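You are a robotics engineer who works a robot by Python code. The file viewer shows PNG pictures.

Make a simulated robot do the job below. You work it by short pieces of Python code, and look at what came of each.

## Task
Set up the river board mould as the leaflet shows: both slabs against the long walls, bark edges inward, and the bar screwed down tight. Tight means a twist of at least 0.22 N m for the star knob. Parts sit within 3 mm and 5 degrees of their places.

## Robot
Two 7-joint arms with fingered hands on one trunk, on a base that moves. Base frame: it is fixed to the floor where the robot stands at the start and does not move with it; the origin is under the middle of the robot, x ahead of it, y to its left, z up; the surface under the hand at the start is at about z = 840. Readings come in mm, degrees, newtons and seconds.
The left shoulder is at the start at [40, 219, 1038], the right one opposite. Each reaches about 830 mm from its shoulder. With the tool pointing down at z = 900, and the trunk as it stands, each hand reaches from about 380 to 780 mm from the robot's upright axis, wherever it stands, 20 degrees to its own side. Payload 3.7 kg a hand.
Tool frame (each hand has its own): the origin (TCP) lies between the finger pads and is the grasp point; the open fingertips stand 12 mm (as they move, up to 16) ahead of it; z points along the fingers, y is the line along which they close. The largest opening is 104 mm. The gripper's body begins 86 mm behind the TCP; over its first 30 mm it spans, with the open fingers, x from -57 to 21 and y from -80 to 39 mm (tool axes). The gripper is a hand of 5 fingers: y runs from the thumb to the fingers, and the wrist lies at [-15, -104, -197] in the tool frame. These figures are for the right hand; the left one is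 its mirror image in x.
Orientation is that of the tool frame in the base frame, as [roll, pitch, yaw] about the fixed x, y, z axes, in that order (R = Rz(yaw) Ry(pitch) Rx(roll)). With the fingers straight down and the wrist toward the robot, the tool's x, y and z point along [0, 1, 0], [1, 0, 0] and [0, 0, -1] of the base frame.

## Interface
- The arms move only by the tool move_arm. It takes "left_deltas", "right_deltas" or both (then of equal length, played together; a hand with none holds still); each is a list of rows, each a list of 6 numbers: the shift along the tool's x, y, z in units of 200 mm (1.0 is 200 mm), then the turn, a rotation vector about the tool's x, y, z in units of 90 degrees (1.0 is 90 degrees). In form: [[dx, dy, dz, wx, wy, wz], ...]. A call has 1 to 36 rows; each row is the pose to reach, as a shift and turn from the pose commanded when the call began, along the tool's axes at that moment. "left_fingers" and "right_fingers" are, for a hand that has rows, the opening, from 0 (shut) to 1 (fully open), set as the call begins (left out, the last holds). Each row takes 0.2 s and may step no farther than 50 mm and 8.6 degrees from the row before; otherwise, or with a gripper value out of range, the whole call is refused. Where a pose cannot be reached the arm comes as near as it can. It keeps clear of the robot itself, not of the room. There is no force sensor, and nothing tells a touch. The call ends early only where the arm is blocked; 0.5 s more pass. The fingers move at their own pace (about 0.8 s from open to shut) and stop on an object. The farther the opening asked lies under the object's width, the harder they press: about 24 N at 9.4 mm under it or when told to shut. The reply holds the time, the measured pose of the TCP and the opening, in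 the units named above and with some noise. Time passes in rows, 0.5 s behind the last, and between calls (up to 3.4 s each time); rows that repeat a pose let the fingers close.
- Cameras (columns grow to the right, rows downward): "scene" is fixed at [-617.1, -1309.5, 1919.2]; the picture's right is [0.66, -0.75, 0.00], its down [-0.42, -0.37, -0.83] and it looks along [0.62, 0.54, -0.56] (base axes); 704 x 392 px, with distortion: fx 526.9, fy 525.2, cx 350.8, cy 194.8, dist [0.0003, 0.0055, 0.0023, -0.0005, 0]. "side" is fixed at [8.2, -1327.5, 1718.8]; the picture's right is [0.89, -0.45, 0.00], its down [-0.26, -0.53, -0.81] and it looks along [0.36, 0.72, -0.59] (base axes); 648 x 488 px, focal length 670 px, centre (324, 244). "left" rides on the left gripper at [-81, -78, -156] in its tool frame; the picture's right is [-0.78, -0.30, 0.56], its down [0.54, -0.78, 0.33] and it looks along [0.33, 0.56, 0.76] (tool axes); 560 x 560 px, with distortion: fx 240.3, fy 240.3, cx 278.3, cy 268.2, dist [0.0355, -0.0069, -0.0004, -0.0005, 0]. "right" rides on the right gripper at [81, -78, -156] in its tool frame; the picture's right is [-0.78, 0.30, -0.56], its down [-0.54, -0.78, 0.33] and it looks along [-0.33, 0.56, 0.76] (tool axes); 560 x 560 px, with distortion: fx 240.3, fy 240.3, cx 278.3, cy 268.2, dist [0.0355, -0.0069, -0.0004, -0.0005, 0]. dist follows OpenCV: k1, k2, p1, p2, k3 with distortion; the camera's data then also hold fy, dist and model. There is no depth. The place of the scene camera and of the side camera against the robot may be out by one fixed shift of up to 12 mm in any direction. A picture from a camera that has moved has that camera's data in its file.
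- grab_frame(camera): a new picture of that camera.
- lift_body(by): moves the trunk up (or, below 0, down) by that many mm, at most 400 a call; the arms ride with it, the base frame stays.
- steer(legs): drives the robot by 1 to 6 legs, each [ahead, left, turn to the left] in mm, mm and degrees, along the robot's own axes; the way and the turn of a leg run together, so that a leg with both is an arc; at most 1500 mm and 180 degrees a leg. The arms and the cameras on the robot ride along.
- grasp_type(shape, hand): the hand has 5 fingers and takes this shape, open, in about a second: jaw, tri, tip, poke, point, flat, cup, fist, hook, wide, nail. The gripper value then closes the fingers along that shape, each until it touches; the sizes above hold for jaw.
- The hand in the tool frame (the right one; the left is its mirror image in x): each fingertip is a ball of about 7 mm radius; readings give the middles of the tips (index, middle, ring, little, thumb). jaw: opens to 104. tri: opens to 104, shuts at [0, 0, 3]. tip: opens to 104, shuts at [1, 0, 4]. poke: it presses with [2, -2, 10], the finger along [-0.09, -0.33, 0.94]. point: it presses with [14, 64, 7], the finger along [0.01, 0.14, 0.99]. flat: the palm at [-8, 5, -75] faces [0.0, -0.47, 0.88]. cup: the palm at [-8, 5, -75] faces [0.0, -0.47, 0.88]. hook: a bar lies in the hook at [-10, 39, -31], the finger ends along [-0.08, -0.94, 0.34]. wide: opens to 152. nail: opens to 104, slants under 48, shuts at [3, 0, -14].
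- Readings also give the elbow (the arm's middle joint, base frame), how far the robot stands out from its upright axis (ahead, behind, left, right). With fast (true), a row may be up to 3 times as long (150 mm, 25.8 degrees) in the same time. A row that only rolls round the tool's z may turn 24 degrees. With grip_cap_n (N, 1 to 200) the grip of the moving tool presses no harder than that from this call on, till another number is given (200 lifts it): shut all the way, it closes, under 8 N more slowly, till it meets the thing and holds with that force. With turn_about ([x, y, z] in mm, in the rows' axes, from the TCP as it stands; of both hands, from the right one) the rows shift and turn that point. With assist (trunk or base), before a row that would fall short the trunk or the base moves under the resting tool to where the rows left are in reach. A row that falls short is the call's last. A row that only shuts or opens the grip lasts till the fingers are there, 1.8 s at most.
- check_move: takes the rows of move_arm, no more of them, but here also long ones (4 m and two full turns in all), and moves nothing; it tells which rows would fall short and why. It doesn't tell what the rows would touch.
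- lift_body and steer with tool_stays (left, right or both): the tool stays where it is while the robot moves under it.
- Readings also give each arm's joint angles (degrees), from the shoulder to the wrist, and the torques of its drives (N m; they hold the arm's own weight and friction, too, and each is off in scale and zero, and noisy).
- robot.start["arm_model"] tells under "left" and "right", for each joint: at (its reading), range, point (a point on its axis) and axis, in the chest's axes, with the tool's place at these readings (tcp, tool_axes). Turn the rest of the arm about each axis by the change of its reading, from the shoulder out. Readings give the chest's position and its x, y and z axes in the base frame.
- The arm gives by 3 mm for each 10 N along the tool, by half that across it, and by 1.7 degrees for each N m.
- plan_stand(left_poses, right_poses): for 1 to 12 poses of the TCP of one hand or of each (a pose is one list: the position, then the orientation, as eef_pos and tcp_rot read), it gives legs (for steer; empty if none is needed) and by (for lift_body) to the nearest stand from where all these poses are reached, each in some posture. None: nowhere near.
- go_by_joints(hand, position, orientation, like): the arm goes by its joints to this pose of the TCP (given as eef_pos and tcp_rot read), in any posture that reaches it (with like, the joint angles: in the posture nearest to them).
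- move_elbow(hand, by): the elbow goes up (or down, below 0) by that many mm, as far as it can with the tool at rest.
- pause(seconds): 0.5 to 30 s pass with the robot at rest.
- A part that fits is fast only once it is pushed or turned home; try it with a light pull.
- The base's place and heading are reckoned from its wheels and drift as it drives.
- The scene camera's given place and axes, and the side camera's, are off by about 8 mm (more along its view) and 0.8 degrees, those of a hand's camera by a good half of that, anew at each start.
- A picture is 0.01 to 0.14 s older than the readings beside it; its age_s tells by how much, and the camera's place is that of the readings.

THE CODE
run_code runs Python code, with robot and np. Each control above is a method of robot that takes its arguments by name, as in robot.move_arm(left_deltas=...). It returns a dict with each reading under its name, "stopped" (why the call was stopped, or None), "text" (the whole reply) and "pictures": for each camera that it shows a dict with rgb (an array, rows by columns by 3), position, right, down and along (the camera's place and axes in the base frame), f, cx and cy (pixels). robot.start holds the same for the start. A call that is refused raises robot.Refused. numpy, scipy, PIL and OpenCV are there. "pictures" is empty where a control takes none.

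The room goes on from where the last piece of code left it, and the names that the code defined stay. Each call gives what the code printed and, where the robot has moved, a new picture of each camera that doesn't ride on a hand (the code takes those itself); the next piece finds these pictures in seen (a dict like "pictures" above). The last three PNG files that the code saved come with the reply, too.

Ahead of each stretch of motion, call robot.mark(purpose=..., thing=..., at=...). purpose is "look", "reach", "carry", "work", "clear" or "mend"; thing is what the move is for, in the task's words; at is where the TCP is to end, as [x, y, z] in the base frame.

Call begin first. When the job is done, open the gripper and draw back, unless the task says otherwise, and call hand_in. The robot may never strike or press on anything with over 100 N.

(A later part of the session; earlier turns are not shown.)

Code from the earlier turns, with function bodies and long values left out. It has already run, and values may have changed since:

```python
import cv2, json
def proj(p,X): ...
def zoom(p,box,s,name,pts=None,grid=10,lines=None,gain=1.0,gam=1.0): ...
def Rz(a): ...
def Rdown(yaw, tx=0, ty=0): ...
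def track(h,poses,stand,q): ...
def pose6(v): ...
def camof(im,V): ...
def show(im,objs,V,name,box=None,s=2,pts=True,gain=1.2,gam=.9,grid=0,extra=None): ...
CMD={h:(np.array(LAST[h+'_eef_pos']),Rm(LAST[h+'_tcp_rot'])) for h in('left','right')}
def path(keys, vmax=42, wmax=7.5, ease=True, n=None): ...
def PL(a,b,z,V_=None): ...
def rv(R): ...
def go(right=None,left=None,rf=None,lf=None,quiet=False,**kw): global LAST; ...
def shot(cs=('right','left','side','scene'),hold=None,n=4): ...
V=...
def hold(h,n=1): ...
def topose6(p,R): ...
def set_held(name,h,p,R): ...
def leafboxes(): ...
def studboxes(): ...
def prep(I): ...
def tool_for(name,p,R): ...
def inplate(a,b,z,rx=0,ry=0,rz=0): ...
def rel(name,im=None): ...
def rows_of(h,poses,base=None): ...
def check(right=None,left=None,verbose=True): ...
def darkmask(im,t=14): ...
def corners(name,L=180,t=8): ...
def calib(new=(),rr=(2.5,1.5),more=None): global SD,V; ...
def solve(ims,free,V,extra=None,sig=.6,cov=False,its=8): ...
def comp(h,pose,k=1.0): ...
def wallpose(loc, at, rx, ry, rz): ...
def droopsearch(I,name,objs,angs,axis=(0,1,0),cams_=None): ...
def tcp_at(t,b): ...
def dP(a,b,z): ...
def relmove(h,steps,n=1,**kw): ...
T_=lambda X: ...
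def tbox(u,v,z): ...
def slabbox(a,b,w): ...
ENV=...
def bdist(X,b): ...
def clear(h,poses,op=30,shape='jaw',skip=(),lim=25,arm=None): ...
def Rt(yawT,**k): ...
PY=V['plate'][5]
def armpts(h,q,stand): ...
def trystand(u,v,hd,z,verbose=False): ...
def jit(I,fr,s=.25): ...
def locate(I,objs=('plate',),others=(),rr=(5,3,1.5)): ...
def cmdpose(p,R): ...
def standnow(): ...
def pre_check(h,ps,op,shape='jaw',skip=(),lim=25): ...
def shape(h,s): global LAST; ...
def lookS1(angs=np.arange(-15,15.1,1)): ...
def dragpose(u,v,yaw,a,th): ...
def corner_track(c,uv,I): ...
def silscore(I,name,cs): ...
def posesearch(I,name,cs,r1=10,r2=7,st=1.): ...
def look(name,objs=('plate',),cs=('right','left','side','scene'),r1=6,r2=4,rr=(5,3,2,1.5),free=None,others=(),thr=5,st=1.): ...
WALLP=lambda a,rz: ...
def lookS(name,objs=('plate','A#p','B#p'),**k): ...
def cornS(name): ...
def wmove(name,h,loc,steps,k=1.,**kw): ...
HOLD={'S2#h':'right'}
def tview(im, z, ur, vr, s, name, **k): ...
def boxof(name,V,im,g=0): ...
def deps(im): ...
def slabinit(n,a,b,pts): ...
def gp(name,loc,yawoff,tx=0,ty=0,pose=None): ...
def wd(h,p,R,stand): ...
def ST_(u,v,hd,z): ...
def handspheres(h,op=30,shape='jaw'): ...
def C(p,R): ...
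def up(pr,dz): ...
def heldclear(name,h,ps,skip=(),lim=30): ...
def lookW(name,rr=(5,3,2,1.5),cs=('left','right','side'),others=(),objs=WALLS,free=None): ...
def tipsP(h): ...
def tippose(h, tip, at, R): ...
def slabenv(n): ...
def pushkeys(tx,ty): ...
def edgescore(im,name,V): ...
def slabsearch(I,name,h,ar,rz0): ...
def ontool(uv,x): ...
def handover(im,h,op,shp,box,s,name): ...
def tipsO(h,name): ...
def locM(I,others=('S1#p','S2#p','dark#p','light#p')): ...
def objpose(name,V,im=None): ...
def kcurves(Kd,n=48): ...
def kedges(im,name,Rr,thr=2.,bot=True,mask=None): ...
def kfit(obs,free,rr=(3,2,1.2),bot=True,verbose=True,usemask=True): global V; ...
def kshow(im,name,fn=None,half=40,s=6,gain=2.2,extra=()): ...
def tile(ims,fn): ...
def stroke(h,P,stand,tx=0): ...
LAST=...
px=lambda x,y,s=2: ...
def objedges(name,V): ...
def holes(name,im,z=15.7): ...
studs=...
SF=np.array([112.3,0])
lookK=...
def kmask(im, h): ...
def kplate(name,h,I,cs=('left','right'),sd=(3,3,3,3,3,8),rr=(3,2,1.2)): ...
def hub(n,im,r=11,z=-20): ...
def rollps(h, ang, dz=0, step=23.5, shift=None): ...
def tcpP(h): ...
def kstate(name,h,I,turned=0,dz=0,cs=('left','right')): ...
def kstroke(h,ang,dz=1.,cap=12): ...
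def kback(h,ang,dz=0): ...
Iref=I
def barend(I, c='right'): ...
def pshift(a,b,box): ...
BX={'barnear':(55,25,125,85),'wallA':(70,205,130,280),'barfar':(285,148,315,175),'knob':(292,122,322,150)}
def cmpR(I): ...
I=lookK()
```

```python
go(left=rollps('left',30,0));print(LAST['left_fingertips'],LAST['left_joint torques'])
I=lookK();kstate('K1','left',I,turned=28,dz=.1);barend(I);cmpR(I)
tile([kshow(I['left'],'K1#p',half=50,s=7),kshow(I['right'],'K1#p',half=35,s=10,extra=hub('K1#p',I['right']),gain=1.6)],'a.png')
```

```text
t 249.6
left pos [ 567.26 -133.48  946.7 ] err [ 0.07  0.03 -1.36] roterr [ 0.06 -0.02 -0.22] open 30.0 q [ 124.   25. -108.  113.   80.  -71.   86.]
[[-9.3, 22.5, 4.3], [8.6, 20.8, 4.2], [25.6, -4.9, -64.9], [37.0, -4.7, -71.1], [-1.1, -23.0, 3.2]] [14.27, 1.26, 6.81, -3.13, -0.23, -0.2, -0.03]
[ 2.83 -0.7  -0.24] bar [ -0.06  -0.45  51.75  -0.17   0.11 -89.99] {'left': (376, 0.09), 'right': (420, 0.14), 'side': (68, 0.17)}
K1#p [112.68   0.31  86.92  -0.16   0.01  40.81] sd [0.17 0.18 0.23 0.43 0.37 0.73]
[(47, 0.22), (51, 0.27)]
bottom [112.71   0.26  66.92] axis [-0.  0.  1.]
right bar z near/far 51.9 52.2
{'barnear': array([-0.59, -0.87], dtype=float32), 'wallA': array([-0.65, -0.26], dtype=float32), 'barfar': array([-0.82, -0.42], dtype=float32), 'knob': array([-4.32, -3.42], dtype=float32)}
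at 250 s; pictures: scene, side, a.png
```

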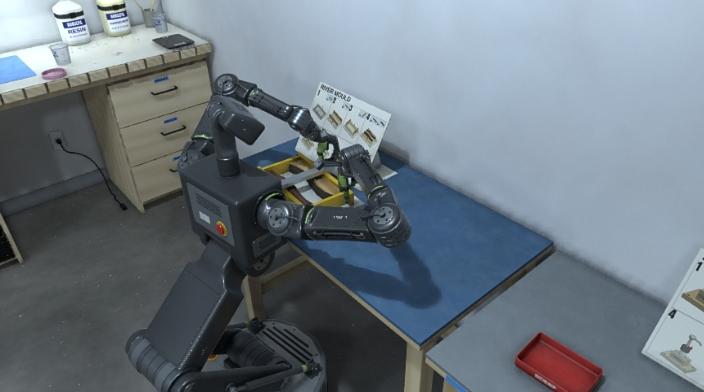

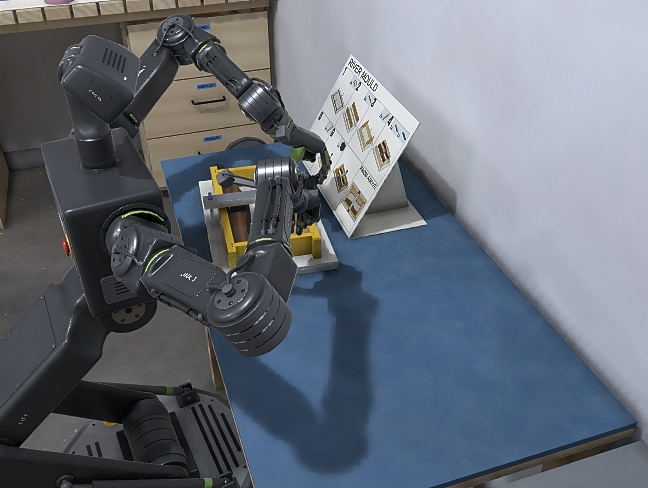

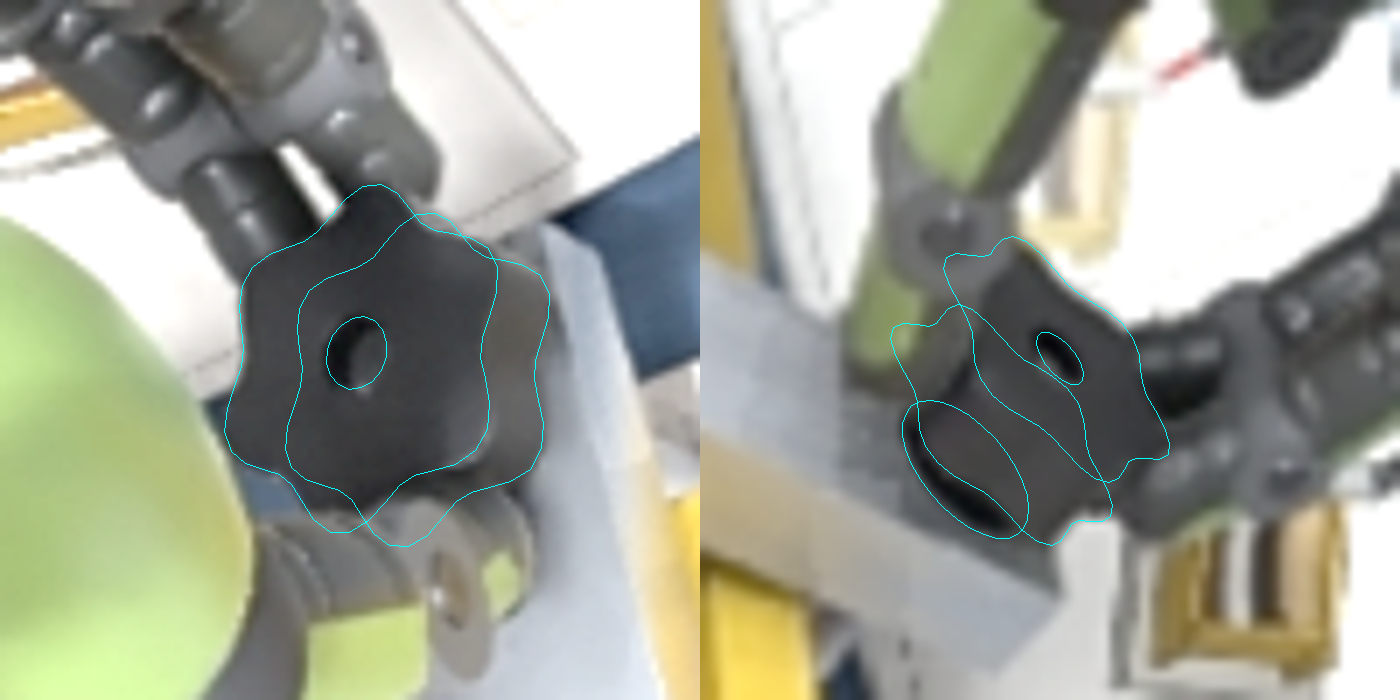

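```python
SN=np.array([-112.3,0]);print(V['K2'],LAST['stands out'],LAST['chest position'])
ENV['K1']=(PL(*SF,87),np.eye(3),np.array([-20,-20,-20.]),np.array([20,20,0.]))
HK=V['K2'][3]+30+60;print(HK)
gK=C(V['K2'][:3]+Rz(HK)@[.7,0,-2.6],Rdown(HK))
pk=C(PL(70,265,150),Rdown(PY-100))
pL=path([CMD['left'],up(CMD['left'],40),C(PL(95,130,150),Rdown(-55)),pk])
pR=path([CMD['right'],C(PL(-20,-130,140),Rdown(60)),C(PL(-60,120,135),Rdown(85)),up(gK,55)])
pre_check('left',pL,48,'tri',lim=20);pre_check('right',pR,48,'tri',lim=20);print(len(pL),len(pR))
check(left=pL,right=hold('right',5)+pR)
for H in (200,220):
    ps=[up(gK,55),gK,up(gK,130),C(PL(*SN,125),Rdown(H-60)),C(PL(*SN,90),Rdown(H))]+[C(PL(*SN,86),Rdown(H-k*30)) for k in range(1,10)]
    print(H);check(left=pL[::3]+[pk],right=hold('right',2)+pR[::3]+ps)
    pre_check('right',pR+path(ps),35,'tri',lim=20,skip=('K2','table','studN','bar'))
```

```text
[444.85 160.93 861.6    9.95] [522.0, 409.0, 400.0, 587.0] [107.2, -165.1, 1038.7]
99.95324008335643
left 17 rows; ik 0.0 [ 108.   47.  -87.   60.  132. -111.  -84.] {'K1': (13.0, 'thumb', 0)}
right 15 rows; ik 0.196 [ 99. -20. -86.  61. 104. -55. -12.] {}
17 15
right hand would fall short: row 19, 20 (row 19: joint 2 at its end (1 is at the shoulder); short by 5.0 mm and 0.0 degrees; no clear posture reaches the last pose from here; it does with the base 71.0 mm ahead and 71.0 to the left and the trunk moved by 150.0; it does with the tool turned by [5.0, -30.0, 0.0] degrees about the base axes; with assist the robot looks for a place from which the rows are in reach)
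200
right hand would fall short: row 8, 9, 10, 21 (row 8: joint 2 at its end (1 is at the shoulder); short by 21.0 mm and 2.0 degrees; another posture of the arm reaches the last pose; with assist the robot looks for a place from which the rows are in reach)
right 72 rows; ik 0.222 [ 144.  -20. -101.   98.  136.  -98.  169.] {}
220
right hand would fall short: row 8, 9, 10 (row 8: joint 2 at its end (1 is at the shoulder); short by 21.0 mm and 2.0 degrees; another posture of the arm reaches the last pose; with assist the robot looks for a place from which the rows are in reach)
right 73 rows; ik 0.222 [ 161.  -20. -105.  105.  138.  -81.  147.] {}
at 250 s; pictures: scene, side
```

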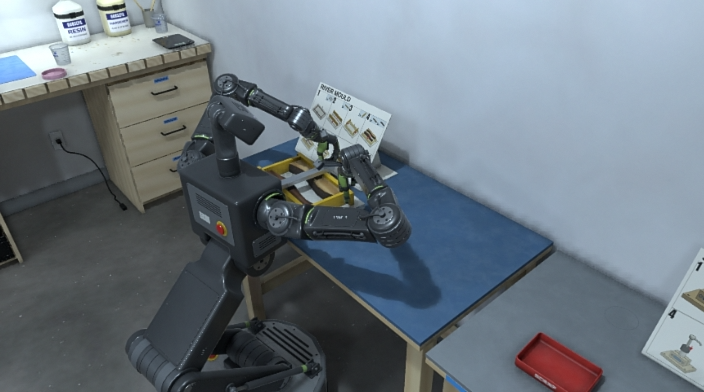

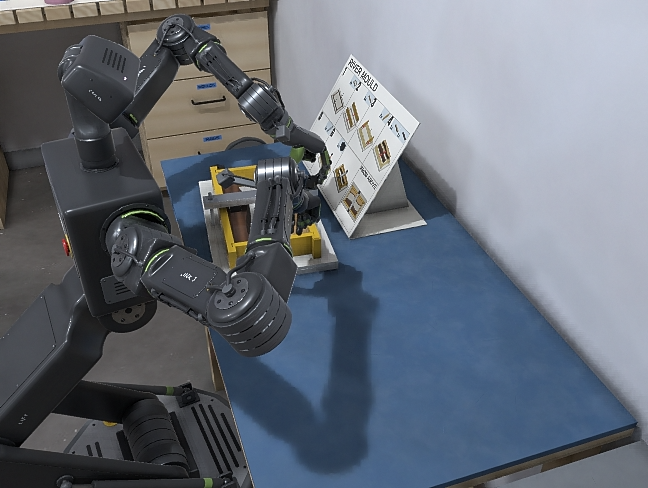

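```python
HK=V['K2'][3]+30-120;print(HK)
gK=C(V['K2'][:3]+Rz(HK)@[.7,0,-2.6],Rdown(HK))
pL=path([CMD['left'],up(CMD['left'],35),C(PL(60,130,120),Rdown(-45)),C(PL(-55,255,75),Rdown(HK+4)),up(gK,32),gK])
pre_check('left',pL,50,'tri',lim=20);check(left=pL);print(len(pL))
for H in(-100,-115,-130):
    ps=[gK,up(gK,90),C(PL(-100,120,125),Rdown((H+HK)/2)),C(PL(*SN,112),Rdown(H)),C(PL(*SN,88),Rdown(H))]+[C(PL(*SN,87),Rdown(H-k*20)) for k in range(1,11)]
    print(H);check(left=pL[::3]+ps)
    stn=standnow();pp=pL+path(ps,ease=False);tr=track('left',pp,stn,LAST['left_joint angles'])
    print([(round(np.degrees(np.arctan2(R[1,1],R[0,1]))),round(e,3),q.round().astype(int).tolist()) for (p,R),(q,e) in list(zip(pp,tr))[-27::5]])
```

```text
-80.04675991664357
left 14 rows; ik 0.0 [ 108.   90. -105.  115.  122.  -72.  -59.] {'K1': (13.9, 'thumb', 0), 'K2': (2.3, 'thumb', 13), 'table': (6.0, 'index', 13), 'plate': (16.1, 'index', 13)}
every row is in reach
14
-100
left hand would fall short: row 20 (row 20: joint 6, 7 at its end (1 is at the shoulder); short by 1.0 mm and 6.0 degrees; another posture of the arm reaches the last pose; with assist the robot looks for a place from which the rows are in reach)
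[(-105, np.float64(0.0), [117, 54, -93, 135, 131, -58, -27]), (-142, np.float64(0.0), [108, 42, -87, 124, 142, -77, -62]), (-180, np.float64(0.0), [104, 29, -84, 116, 144, -96, -87]), (143, np.float64(0.0), [103, 17, -81, 114, 141, -112, -110]), (105, np.float64(0.0), [118, 10, -91, 120, 136, -112, -146]), (68, np.float64(0.034), [122, 8, -86, 132, 124, -112, -169])]
-115
left hand would fall short: row 20 (row 20: joint 6, 7 at its end (1 is at the shoulder); short by 2.0 mm and 20.0 degrees; another posture of the arm reaches the last pose; with assist the robot looks for a place from which the rows are in reach)
[(-124, np.float64(0.0), [113, 48, -91, 129, 138, -66, -48]), (-161, np.float64(0.0), [107, 36, -87, 119, 144, -85, -76]), (163, np.float64(0.0), [104, 23, -84, 114, 144, -103, -99]), (126, np.float64(0.0), [111, 14, -88, 116, 140, -112, -127]), (89, np.float64(0.0), [121, 9, -91, 124, 132, -112, -159]), (53, np.float64(0.1), [121, 5, -82, 140, 120, -112, -169])]
-130
left hand would fall short: row 19, 20 (row 19: joint 6, 7 at its end (1 is at the shoulder); short by 1.0 mm and 16.0 degrees; another posture of the arm reaches the last pose; with assist the robot looks for a place from which the rows are in reach)
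[(-136, np.float64(0.0), [112, 44, -91, 125, 142, -72, -59]), (-173, np.float64(0.0), [107, 31, -87, 117, 145, -91, -85]), (150, np.float64(0.0), [104, 19, -83, 114, 142, -108, -107]), (112, np.float64(0.0), [116, 11, -91, 118, 138, -112, -140]), (75, np.float64(0.002), [123, 9, -89, 128, 127, -112, -169]), (38, np.float64(0.182), [123, -2, -81, 141, 118, -112, -169])]
at 250 s; pictures: scene, side
```

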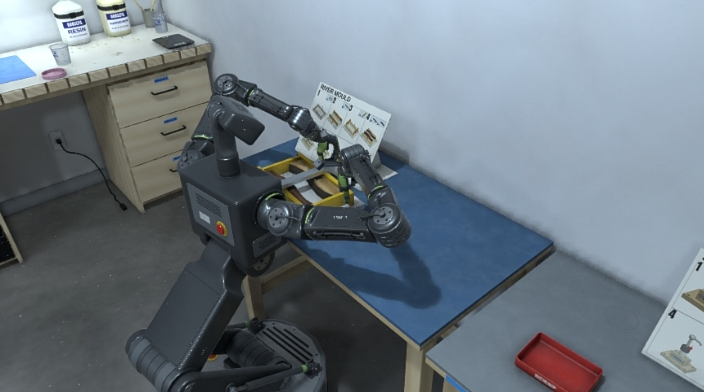

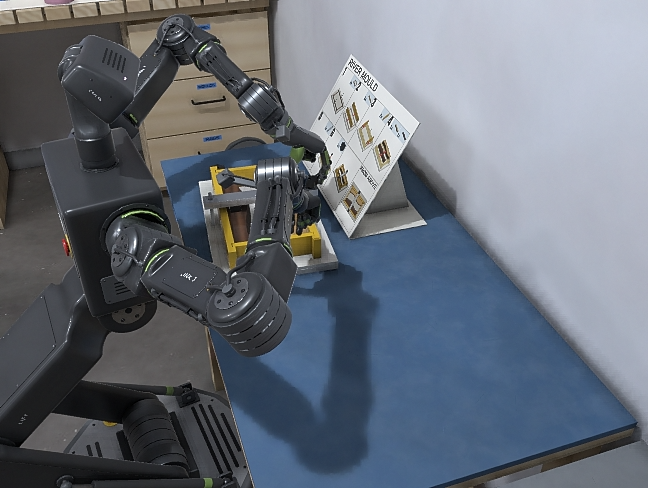

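```python
robot.mark(purpose='reach',thing='second star knob',at=[float(x) for x in gK[0]])
go(left=hold('left',1),lf=54,quiet=True)
pL=path([CMD['left'],up(CMD['left'],35),C(PL(60,130,120),Rdown(-45)),C(PL(-55,255,75),Rdown(HK+4)),up(gK,32),up(gK,5)])
go(left=pL)
I=lookK();im=I['left'];im['kmask']=kmask(im,'left');V['K2'][2]=861.8
kfit([(im,'K2')],{'K2':[2,2,0,5]});kshow(im,'K2','a.png',half=70,s=6)
print(tipsO('left','K2'),V['jjleft'])
```

```text
t 254.9
left pos [441.15 163.85 864.38] err [-0.31  1.06  0.38] roterr [-0.23 -0.08 -0.09] open 53.7 q [103.  90. -99. 115. 123. -73. -59.]
[ 1.4  -0.83 -0.21] bar [ -0.07  -0.52  52.2   -0.45   0.02 -90.  ] {'left': (295, 0.1), 'right': (429, 0.11), 'side': (68, 0.16)}
K2 [445.09 161.95 861.8   10.29] sd [0.09 0.09 0.61]
[(71, 0.2)]
[[-11.7 -35.4  -1.2]
 [  6.4 -33.8  -1.6]
 [ -1.5  33.9  -0.5]] [-0.61 -1.15 -0.15  0.01  0.    0.02]
at 255 s; pictures: scene, side, a.png
```

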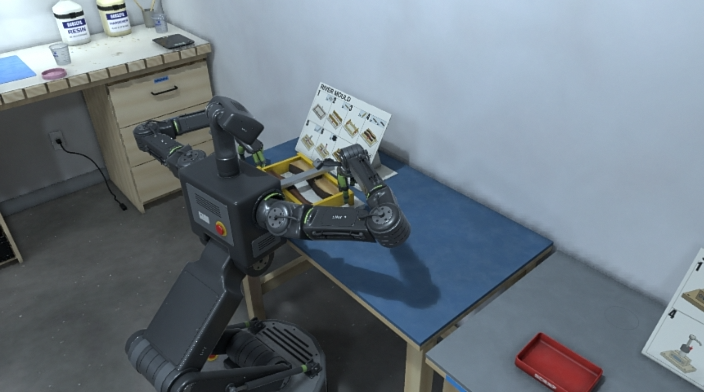

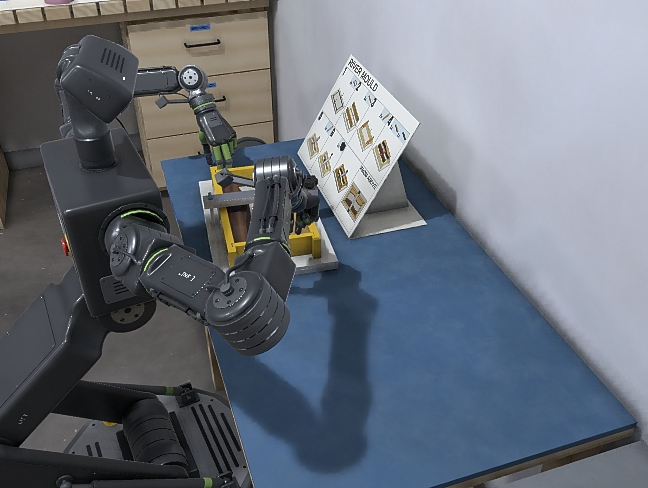

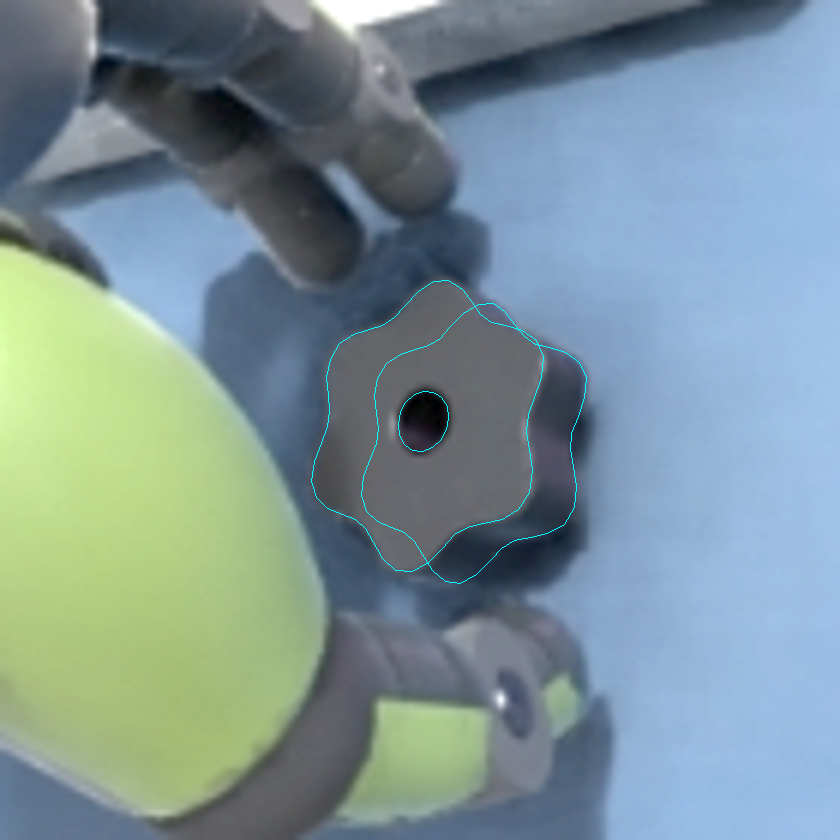

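```python
barend(I);cmpR(I)
im['jit']=None;kfit([(im,'K2')],{'K2':[2,2,0,5]})
HK=V['K2'][3]-90;gK=C(V['K2'][:3]+Rz(HK)@[.5,0,-2.8],Rdown(HK))
go(left=[comp('left',gK)],lf=44,quiet=True)
go(left=hold('left',1),lf=0,grip_cap_n=12);print(LAST['left_fingertips'],tipsO('left','K2'))
set_held('K2#h','left',*objpose('K2',V));HOLD['K2#h']='left';ENV.pop('K2',None)
I=prep(shot(('left',),hold=dict(HOLD),n=8));im=I['left'];im['kmask']=kmask(im,'left');kfit([(im,'K2#h')],{'K2#h':[2,2,.7,2,2,8]});kshow(im,'K2#h','a.png',half=70,s=6)
if 26<LAST['left_opening']<34:
    robot.mark(purpose='carry',thing='second star knob',at=[float(x) for x in PL(*SN,89)])
    p0=CMD['left'];pL=path([p0,up(p0,10),up(p0,75),C(PL(-100,130,125),Rdown(-86)),C(PL(*SN,118),Rdown(-90)),C(PL(*SN,108),Rdown(-90))],vmax=36)
    pre_check('left',pL,30,'tri',lim=25)
    if check(left=pL):
        go(left=pL);I=lookK();print(tcpP('left'),V['jjleft'])
        p,R=rel('K2#h',I['left']);V['K2#p']=topose6(p,R);print(V['K2#p'],proj(camof(I['right'],V),PL(*SN,100)))
        tile([kshow(I['left'],'K2#p',half=50,s=7,extra=studs),kshow(I['side'],'K2#p',half=25,s=14,extra=studs,gain=1.6)],'b.png');zoom(I['right'],(0,0,250,200),4,'c.png',grid=0,gain=1.5,gam=.8)
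```

```text
right bar z near/far 52.91 52.0
{'barnear': array([ 1.31, -0.16], dtype=float32), 'wallA': array([1.5, 1.4], dtype=float32), 'barfar': array([-1.01,  1.16], dtype=float32), 'knob': array([0.32, 4.  ], dtype=float32)}
K2 [444.62 163.33 861.8   10.36] sd [0.09 0.08 0.6 ]
[(71, 0.18)]
t 256.7
left pos [441.97 164.34 859.74] err [-1.06  0.12  1.12] roterr [-0.15  0.27 -0.1 ] open 29.9 q [103.  90. -99. 114. 122. -73. -59.]
[[-8.5, 23.3, 3.7], [8.3, 22.9, 3.3], [25.2, -7.3, -56.5], [35.7, -8.3, -62.9], [0.4, -23.5, 2.9]] [[ -9.4 -24.6  -5.8]
 [  7.4 -24.2  -5.5]
 [ -0.5  22.2  -4.9]]
K2#h [ -0.01  -1.86  -2.12 179.59   1.74  -2.71] sd [0.29 0.33 0.58 0.97 0.87 0.84]
[(49, 0.14)]
left 12 rows; ik 0.0 [119.  56. -88. 138. 124. -58.  -7.] {'studN': (20.3, 'thumb', 11)}
every row is in reach
t 259.6
left pos [348.46 -85.39 972.34] err [ 0.05 -2.01  0.97] roterr [-0.2   0.09  0.24] open 28.6 q [123.  56. -92. 138. 126. -56.  -9.]
[ 2.11 -0.65 -0.21] bar [  0.13  -0.71  52.14  -0.77   0.07 -89.83] {'left': (318, 0.08), 'right': (404, 0.09), 'side': (64, 0.18)}
(array([-111.15,   -1.62,  108.97]), np.float64(-89.75806395020004)) [ 0.06  0.19 -0.45 -0.01  0.01  0.02]
[-111.59    0.19  111.09   -0.61   -1.64   16.01] [[91.19 -2.24]]
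at 260 s; pictures: scene, side, a.png, b.png, c.png
```

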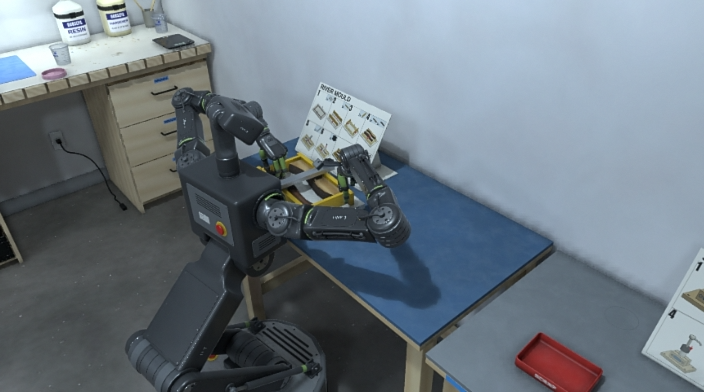

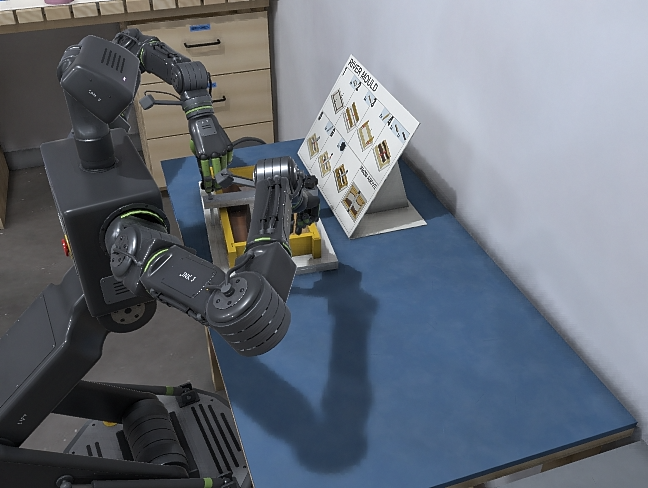

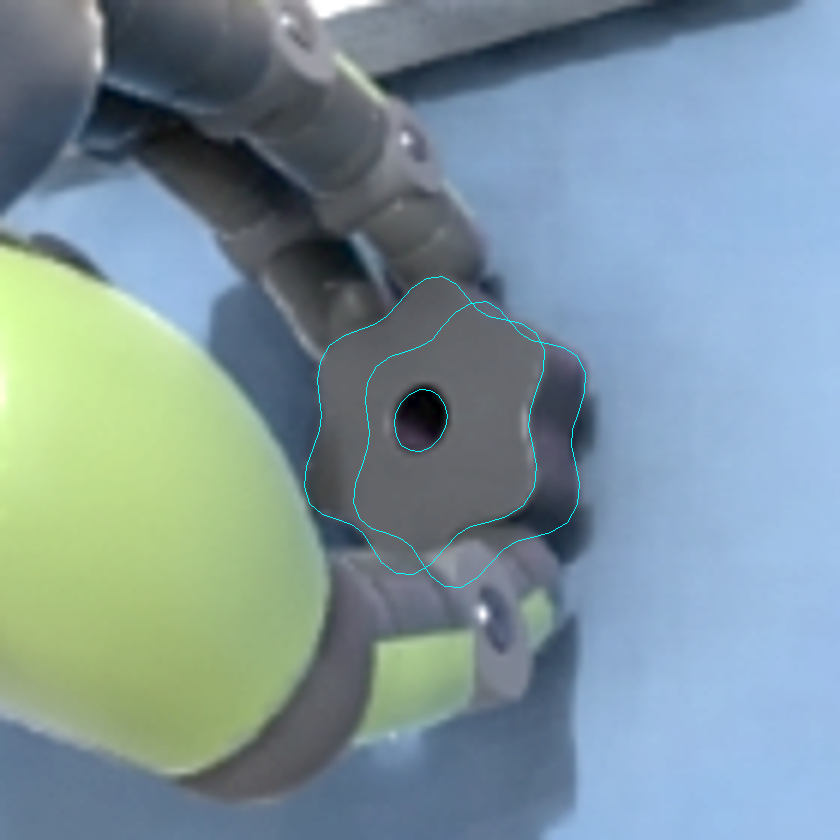

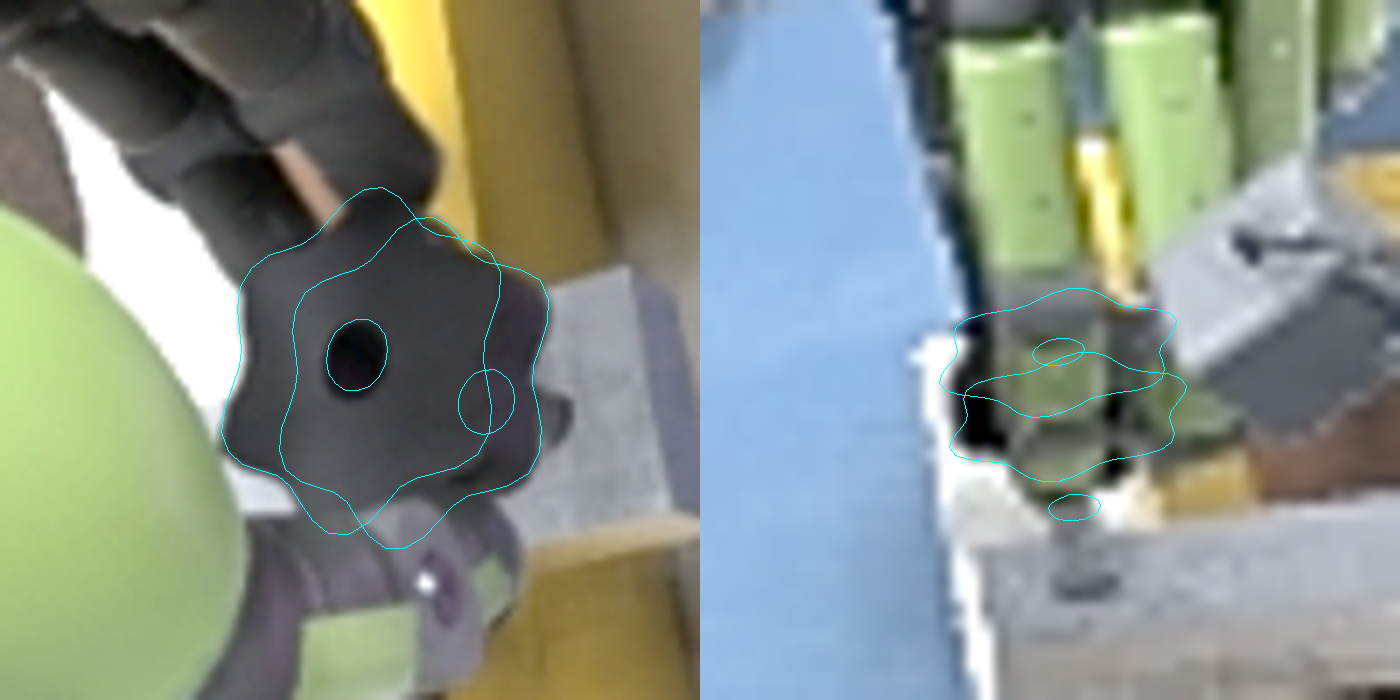

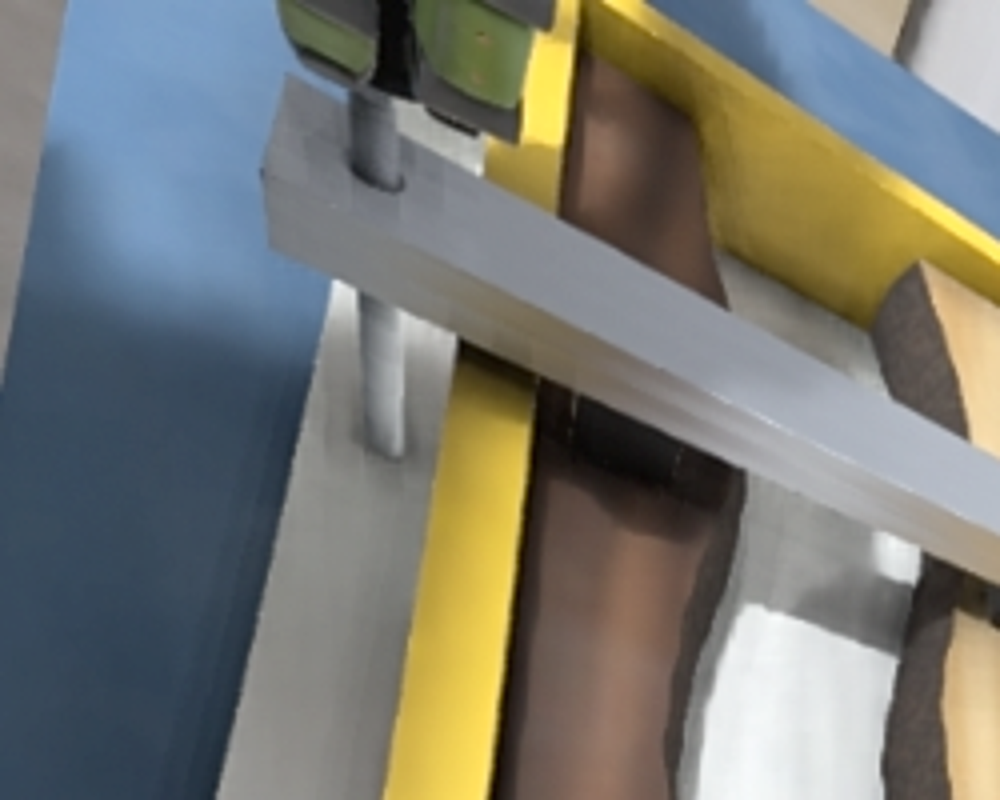

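```python
barend(I);cmpR(I);barend(I,'left')
im=I['right'];im['kmask']=None;kfit([(im,'K1#p')],{'K1#p':[.3,.3,2,.3,.3,10]},usemask=False)
im=I['left'];im['kmask']=kmask(im,'left');kfit([(im,'K2#p')],{'K2#p':[2,2,.5,2,2,8]});p,R=pose6(V['K2#p']);print('bottom',p+R@[0,0,-20])
tile([kshow(I['right'],'K1#p',half=25,s=14),kshow(I['left'],'K2#p',half=50,s=7,extra=studs)],'a.png')
show(I['left'],['bar#p'],V,'b.png',None,2,gain=1.3,gam=.8,extra=studs+holes('bar#p',I['left']))
```

```text
right bar z near/far 53.03 51.46
{'barnear': array([1.17, 0.65], dtype=float32), 'wallA': array([1.17, 0.73], dtype=float32), 'barfar': array([-1.09,  0.79], dtype=float32), 'knob': array([0.26, 3.5 ], dtype=float32)}
left bar z near/far 54.76 52.38
K1#p [112.47   0.42  86.22  -0.08  -0.1   38.92] sd [0.2  0.25 0.19 0.28 0.26 1.2 ]
[(79, 0.17)]
K2#p [-111.19    0.85  110.94   -0.87   -0.1    14.31] sd [0.26 0.21 0.43 0.99 0.86 0.87]
[(50, 0.21)]
bottom [-111.08    0.56   90.94]
at 260 s; pictures: a.png, b.png
```

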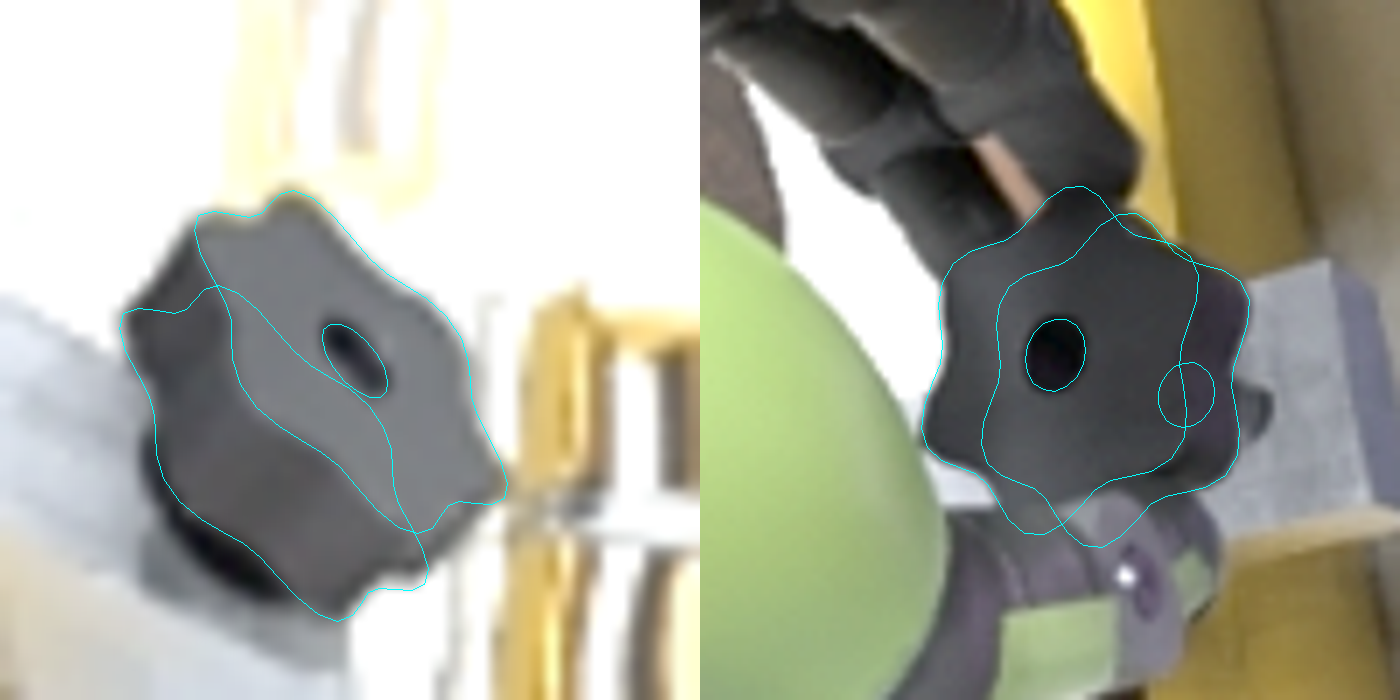

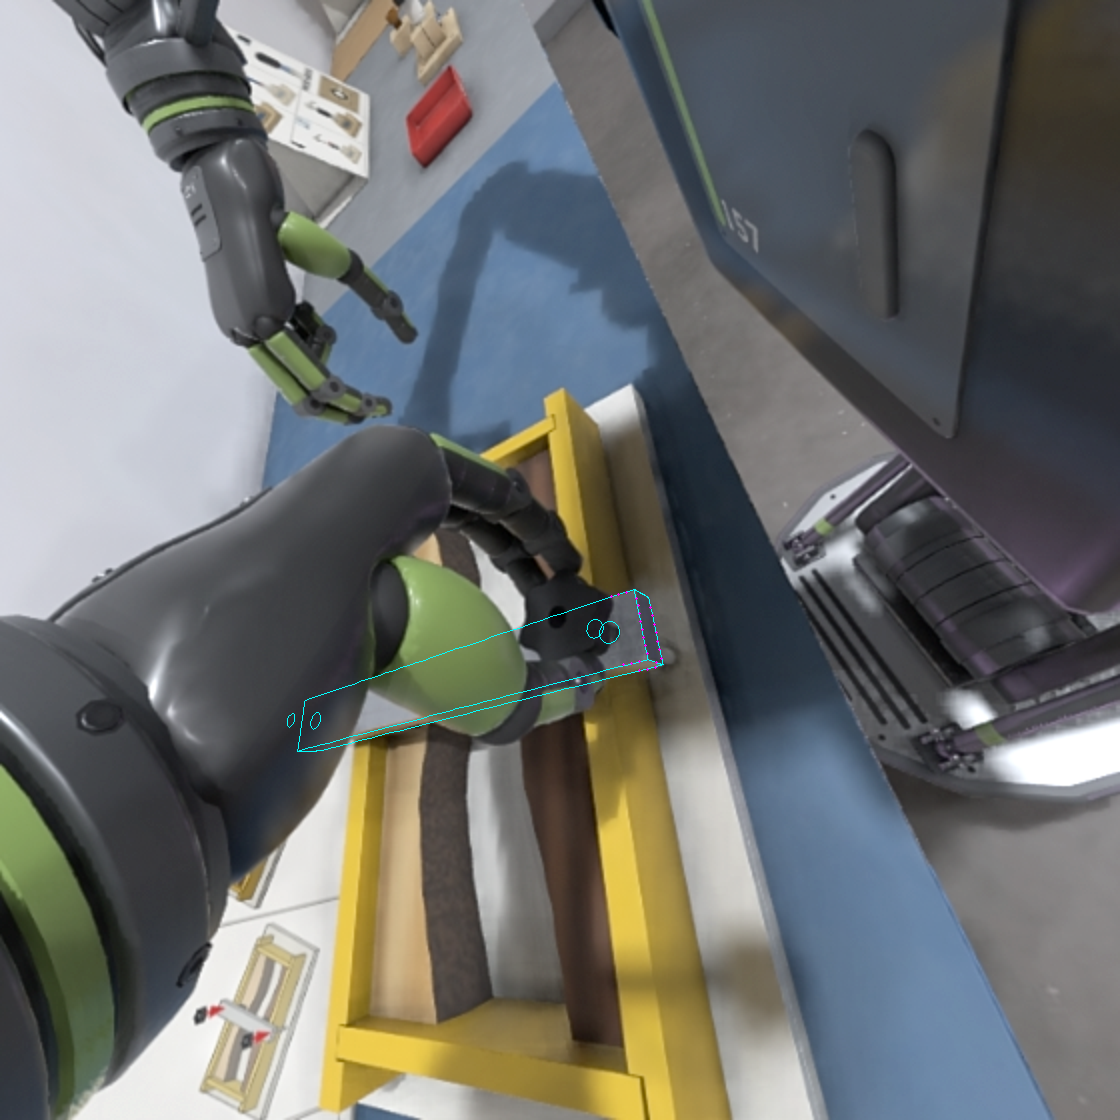

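```python
z0=tcpP('left')[0][2]
relmove('left',[(-1.1,-.2,-4.5,1),(-1.1,-.2,-8,1),(-1.1,-.2,-12,1)]);print(tcpP('left'),LAST['left_fingertips'],LAST['left_joint torques'])
I=lookK();V['K2#p'][:3]+=[-1.1,-.2,-12];im=I['left'];im['kmask']=kmask(im,'left');kfit([(im,'K2#p')],{'K2#p':[2,2,2,2,2,8]});p,R=pose6(V['K2#p']);print('bottom',p+R@[0,0,-20])
tile([kshow(I['left'],'K2#p',half=50,s=7,extra=studs),zoom(I['right'],(40,0,140,100),7,None,grid=0,gain=1.5,gam=.8)],'a.png')
```

```text
t 261.1
left pos [347.44 -85.09 958.63] err [ 0.14 -1.76 -0.73] roterr [-0.35 -0.04  0.19] open 28.5 q [121.  57. -93. 140. 124. -55.  -8.]
(array([-112.22,   -1.55,   95.27]), np.float64(-89.81417731651275)) [[-8.7, 22.3, 3.6], [9.3, 21.7, 4.0], [24.2, -5.2, -64.8], [37.1, -5.9, -69.3], [0.4, -23.5, 2.9]] [9.46, -1.67, 5.54, -4.41, 0.07, 0.22, -0.01]
[ 2.03 -0.89 -0.2 ] bar [  0.18  -0.32  51.52  -0.7    0.21 -89.66] {'left': (284, 0.08), 'right': (399, 0.11), 'side': (64, 0.2)}
K2#p [-112.73    0.6    98.02   -0.63    1.24   14.11] sd [0.44 0.35 0.79 0.98 0.83 0.78]
[(55, 0.16)]
bottom [-113.09    0.28   78.03]
at 261 s; pictures: scene, side, a.png
```

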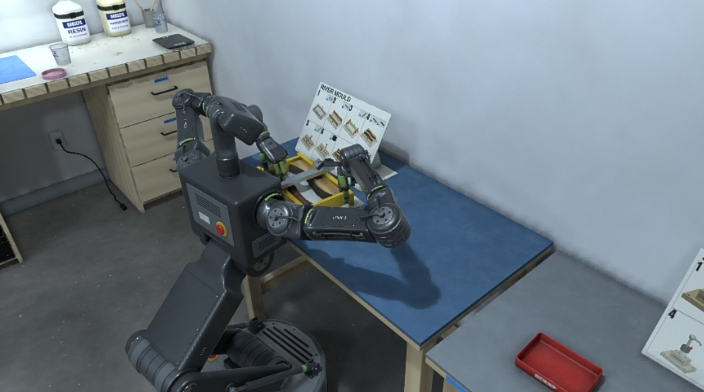

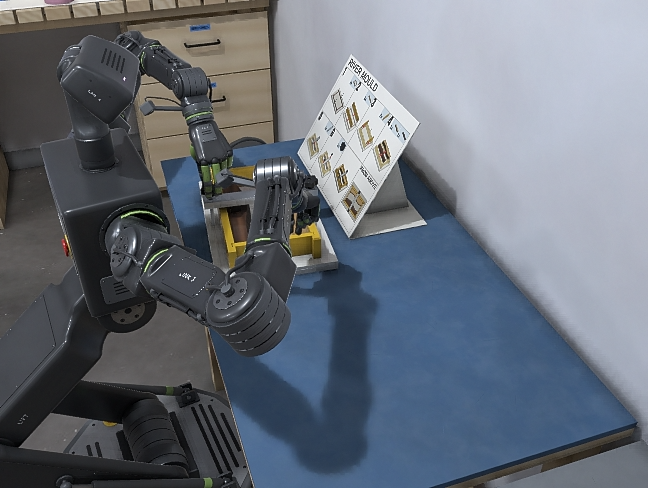

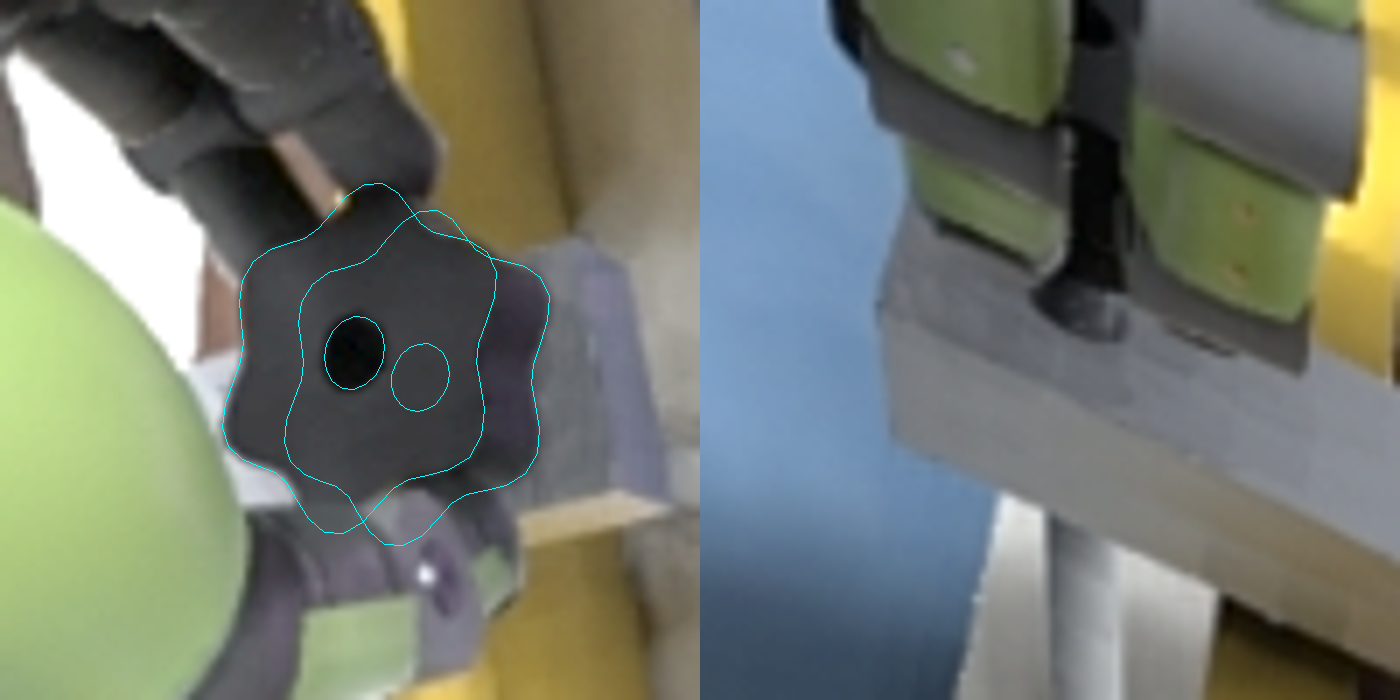

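```python
relmove('left',[(0,0,-4,1),(0,0,-7.8,1)]);print(tcpP('left'),LAST['left_joint torques'])
robot.mark(purpose='work',thing='second star knob',at=[float(x) for x in PL(*SN,88)])
ps=rollps('left',180,.4,shift=dP(0,1.3,0));pre_check('left',ps,30,'tri',lim=20,skip=('studN','bar'))
if check(left=ps):
    try: go(left=ps)
    except robot.Refused as e: print(e);go(left=rollps('left',180,.4))
    print(tcpP('left'),LAST['left_fingertips'],LAST['left_joint torques']);HOLD.clear()
    Iend=lookK();V['K2#p']=np.array([-112.3,0,92,0,0,14.]);kplate('K2','left',Iend,cs=('left',),sd=(.3,.3,2,.5,.5,8))
    kback('left',180)
    I=lookK();kplate('K2','left',I,cs=('left',),sd=(.3,.3,2,.5,.5,8));print(tipsO('left','K2#p'))
    tile([kshow(Iend['left'],'K2#p',half=50,s=7,extra=studs),kshow(I['left'],'K2#p',half=50,s=7,extra=studs)],'a.png');kshow(Iend['right'],'K2#p','b.png',half=50,s=7)
```

```text
t 261.7
left pos [348.08 -84.67 954.04] err [ 0.78 -1.34  2.48] roterr [-0.45 -0.09  0.26] open 28.6 q [120.  57. -93. 140. 122. -54.  -8.]
(array([-111.71,   -1.19,   90.68]), np.float64(-89.73476010956662)) [8.74, -2.22, 4.04, -2.78, 0.19, -0.2, 0.12]
left 9 rows; ik 0.001 [ 122.   10.  -91.  123.  132. -112. -159.] {}
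every row is in reach
t 264.0
left pos [348.73 -83.1  954.03] err [ 1.13 -1.04  2.87] roterr [-0.08 -0.19 -0.  ] open 28.8 q [ 121.   10.  -90.  124.  132. -113. -158.]
(array([-111.43,    0.48,   90.67]), np.float64(90.0045718884203)) [[-9.4, 20.9, 3.4], [8.0, 21.5, 4.2], [24.6, -4.8, -65.8], [37.1, -5.9, -69.3], [-0.5, -22.8, 3.8]] [10.56, 1.13, 4.05, -2.17, 0.62, -0.63, -0.04]
[ 1.32  0.58 -0.16] bar [  0.23  -0.6   52.39  -0.41  -0.23 -90.11] {'left': (483, 0.08), 'right': (404, 0.1), 'side': (61, 0.18)}
K2#p [-112.08    0.18   92.08    0.08   -0.12   16.12] sd [0.22 0.19 0.4  0.45 0.41 0.73]
[(52, 0.21)]
bottom [-112.05    0.22   72.08] axis [-0. -0.  1.]
back 267.8 (array([-113.91,    0.86,   86.8 ]), np.float64(-89.93095062948846))
[ 2.14 -0.21 -0.2 ] bar [  0.24  -0.42  51.9   -0.75   0.28 -89.58] {'left': (267, 0.07), 'right': (388, 0.1), 'side': (58, 0.2)}
K2#p [-112.41   -0.46   92.      0.13    0.26   15.16] sd [0.22 0.15 0.36 0.41 0.43 0.6 ]
[(69, 0.23)]
bottom [-112.51   -0.44   72.  ] axis [ 0. -0.  1.]
[[-10.5 -30.3  -9.5]
 [  8.2 -30.7  -9.3]
 [  0.5  33.3  -8.4]]
at 268 s; pictures: scene, side, a.png, b.png
```

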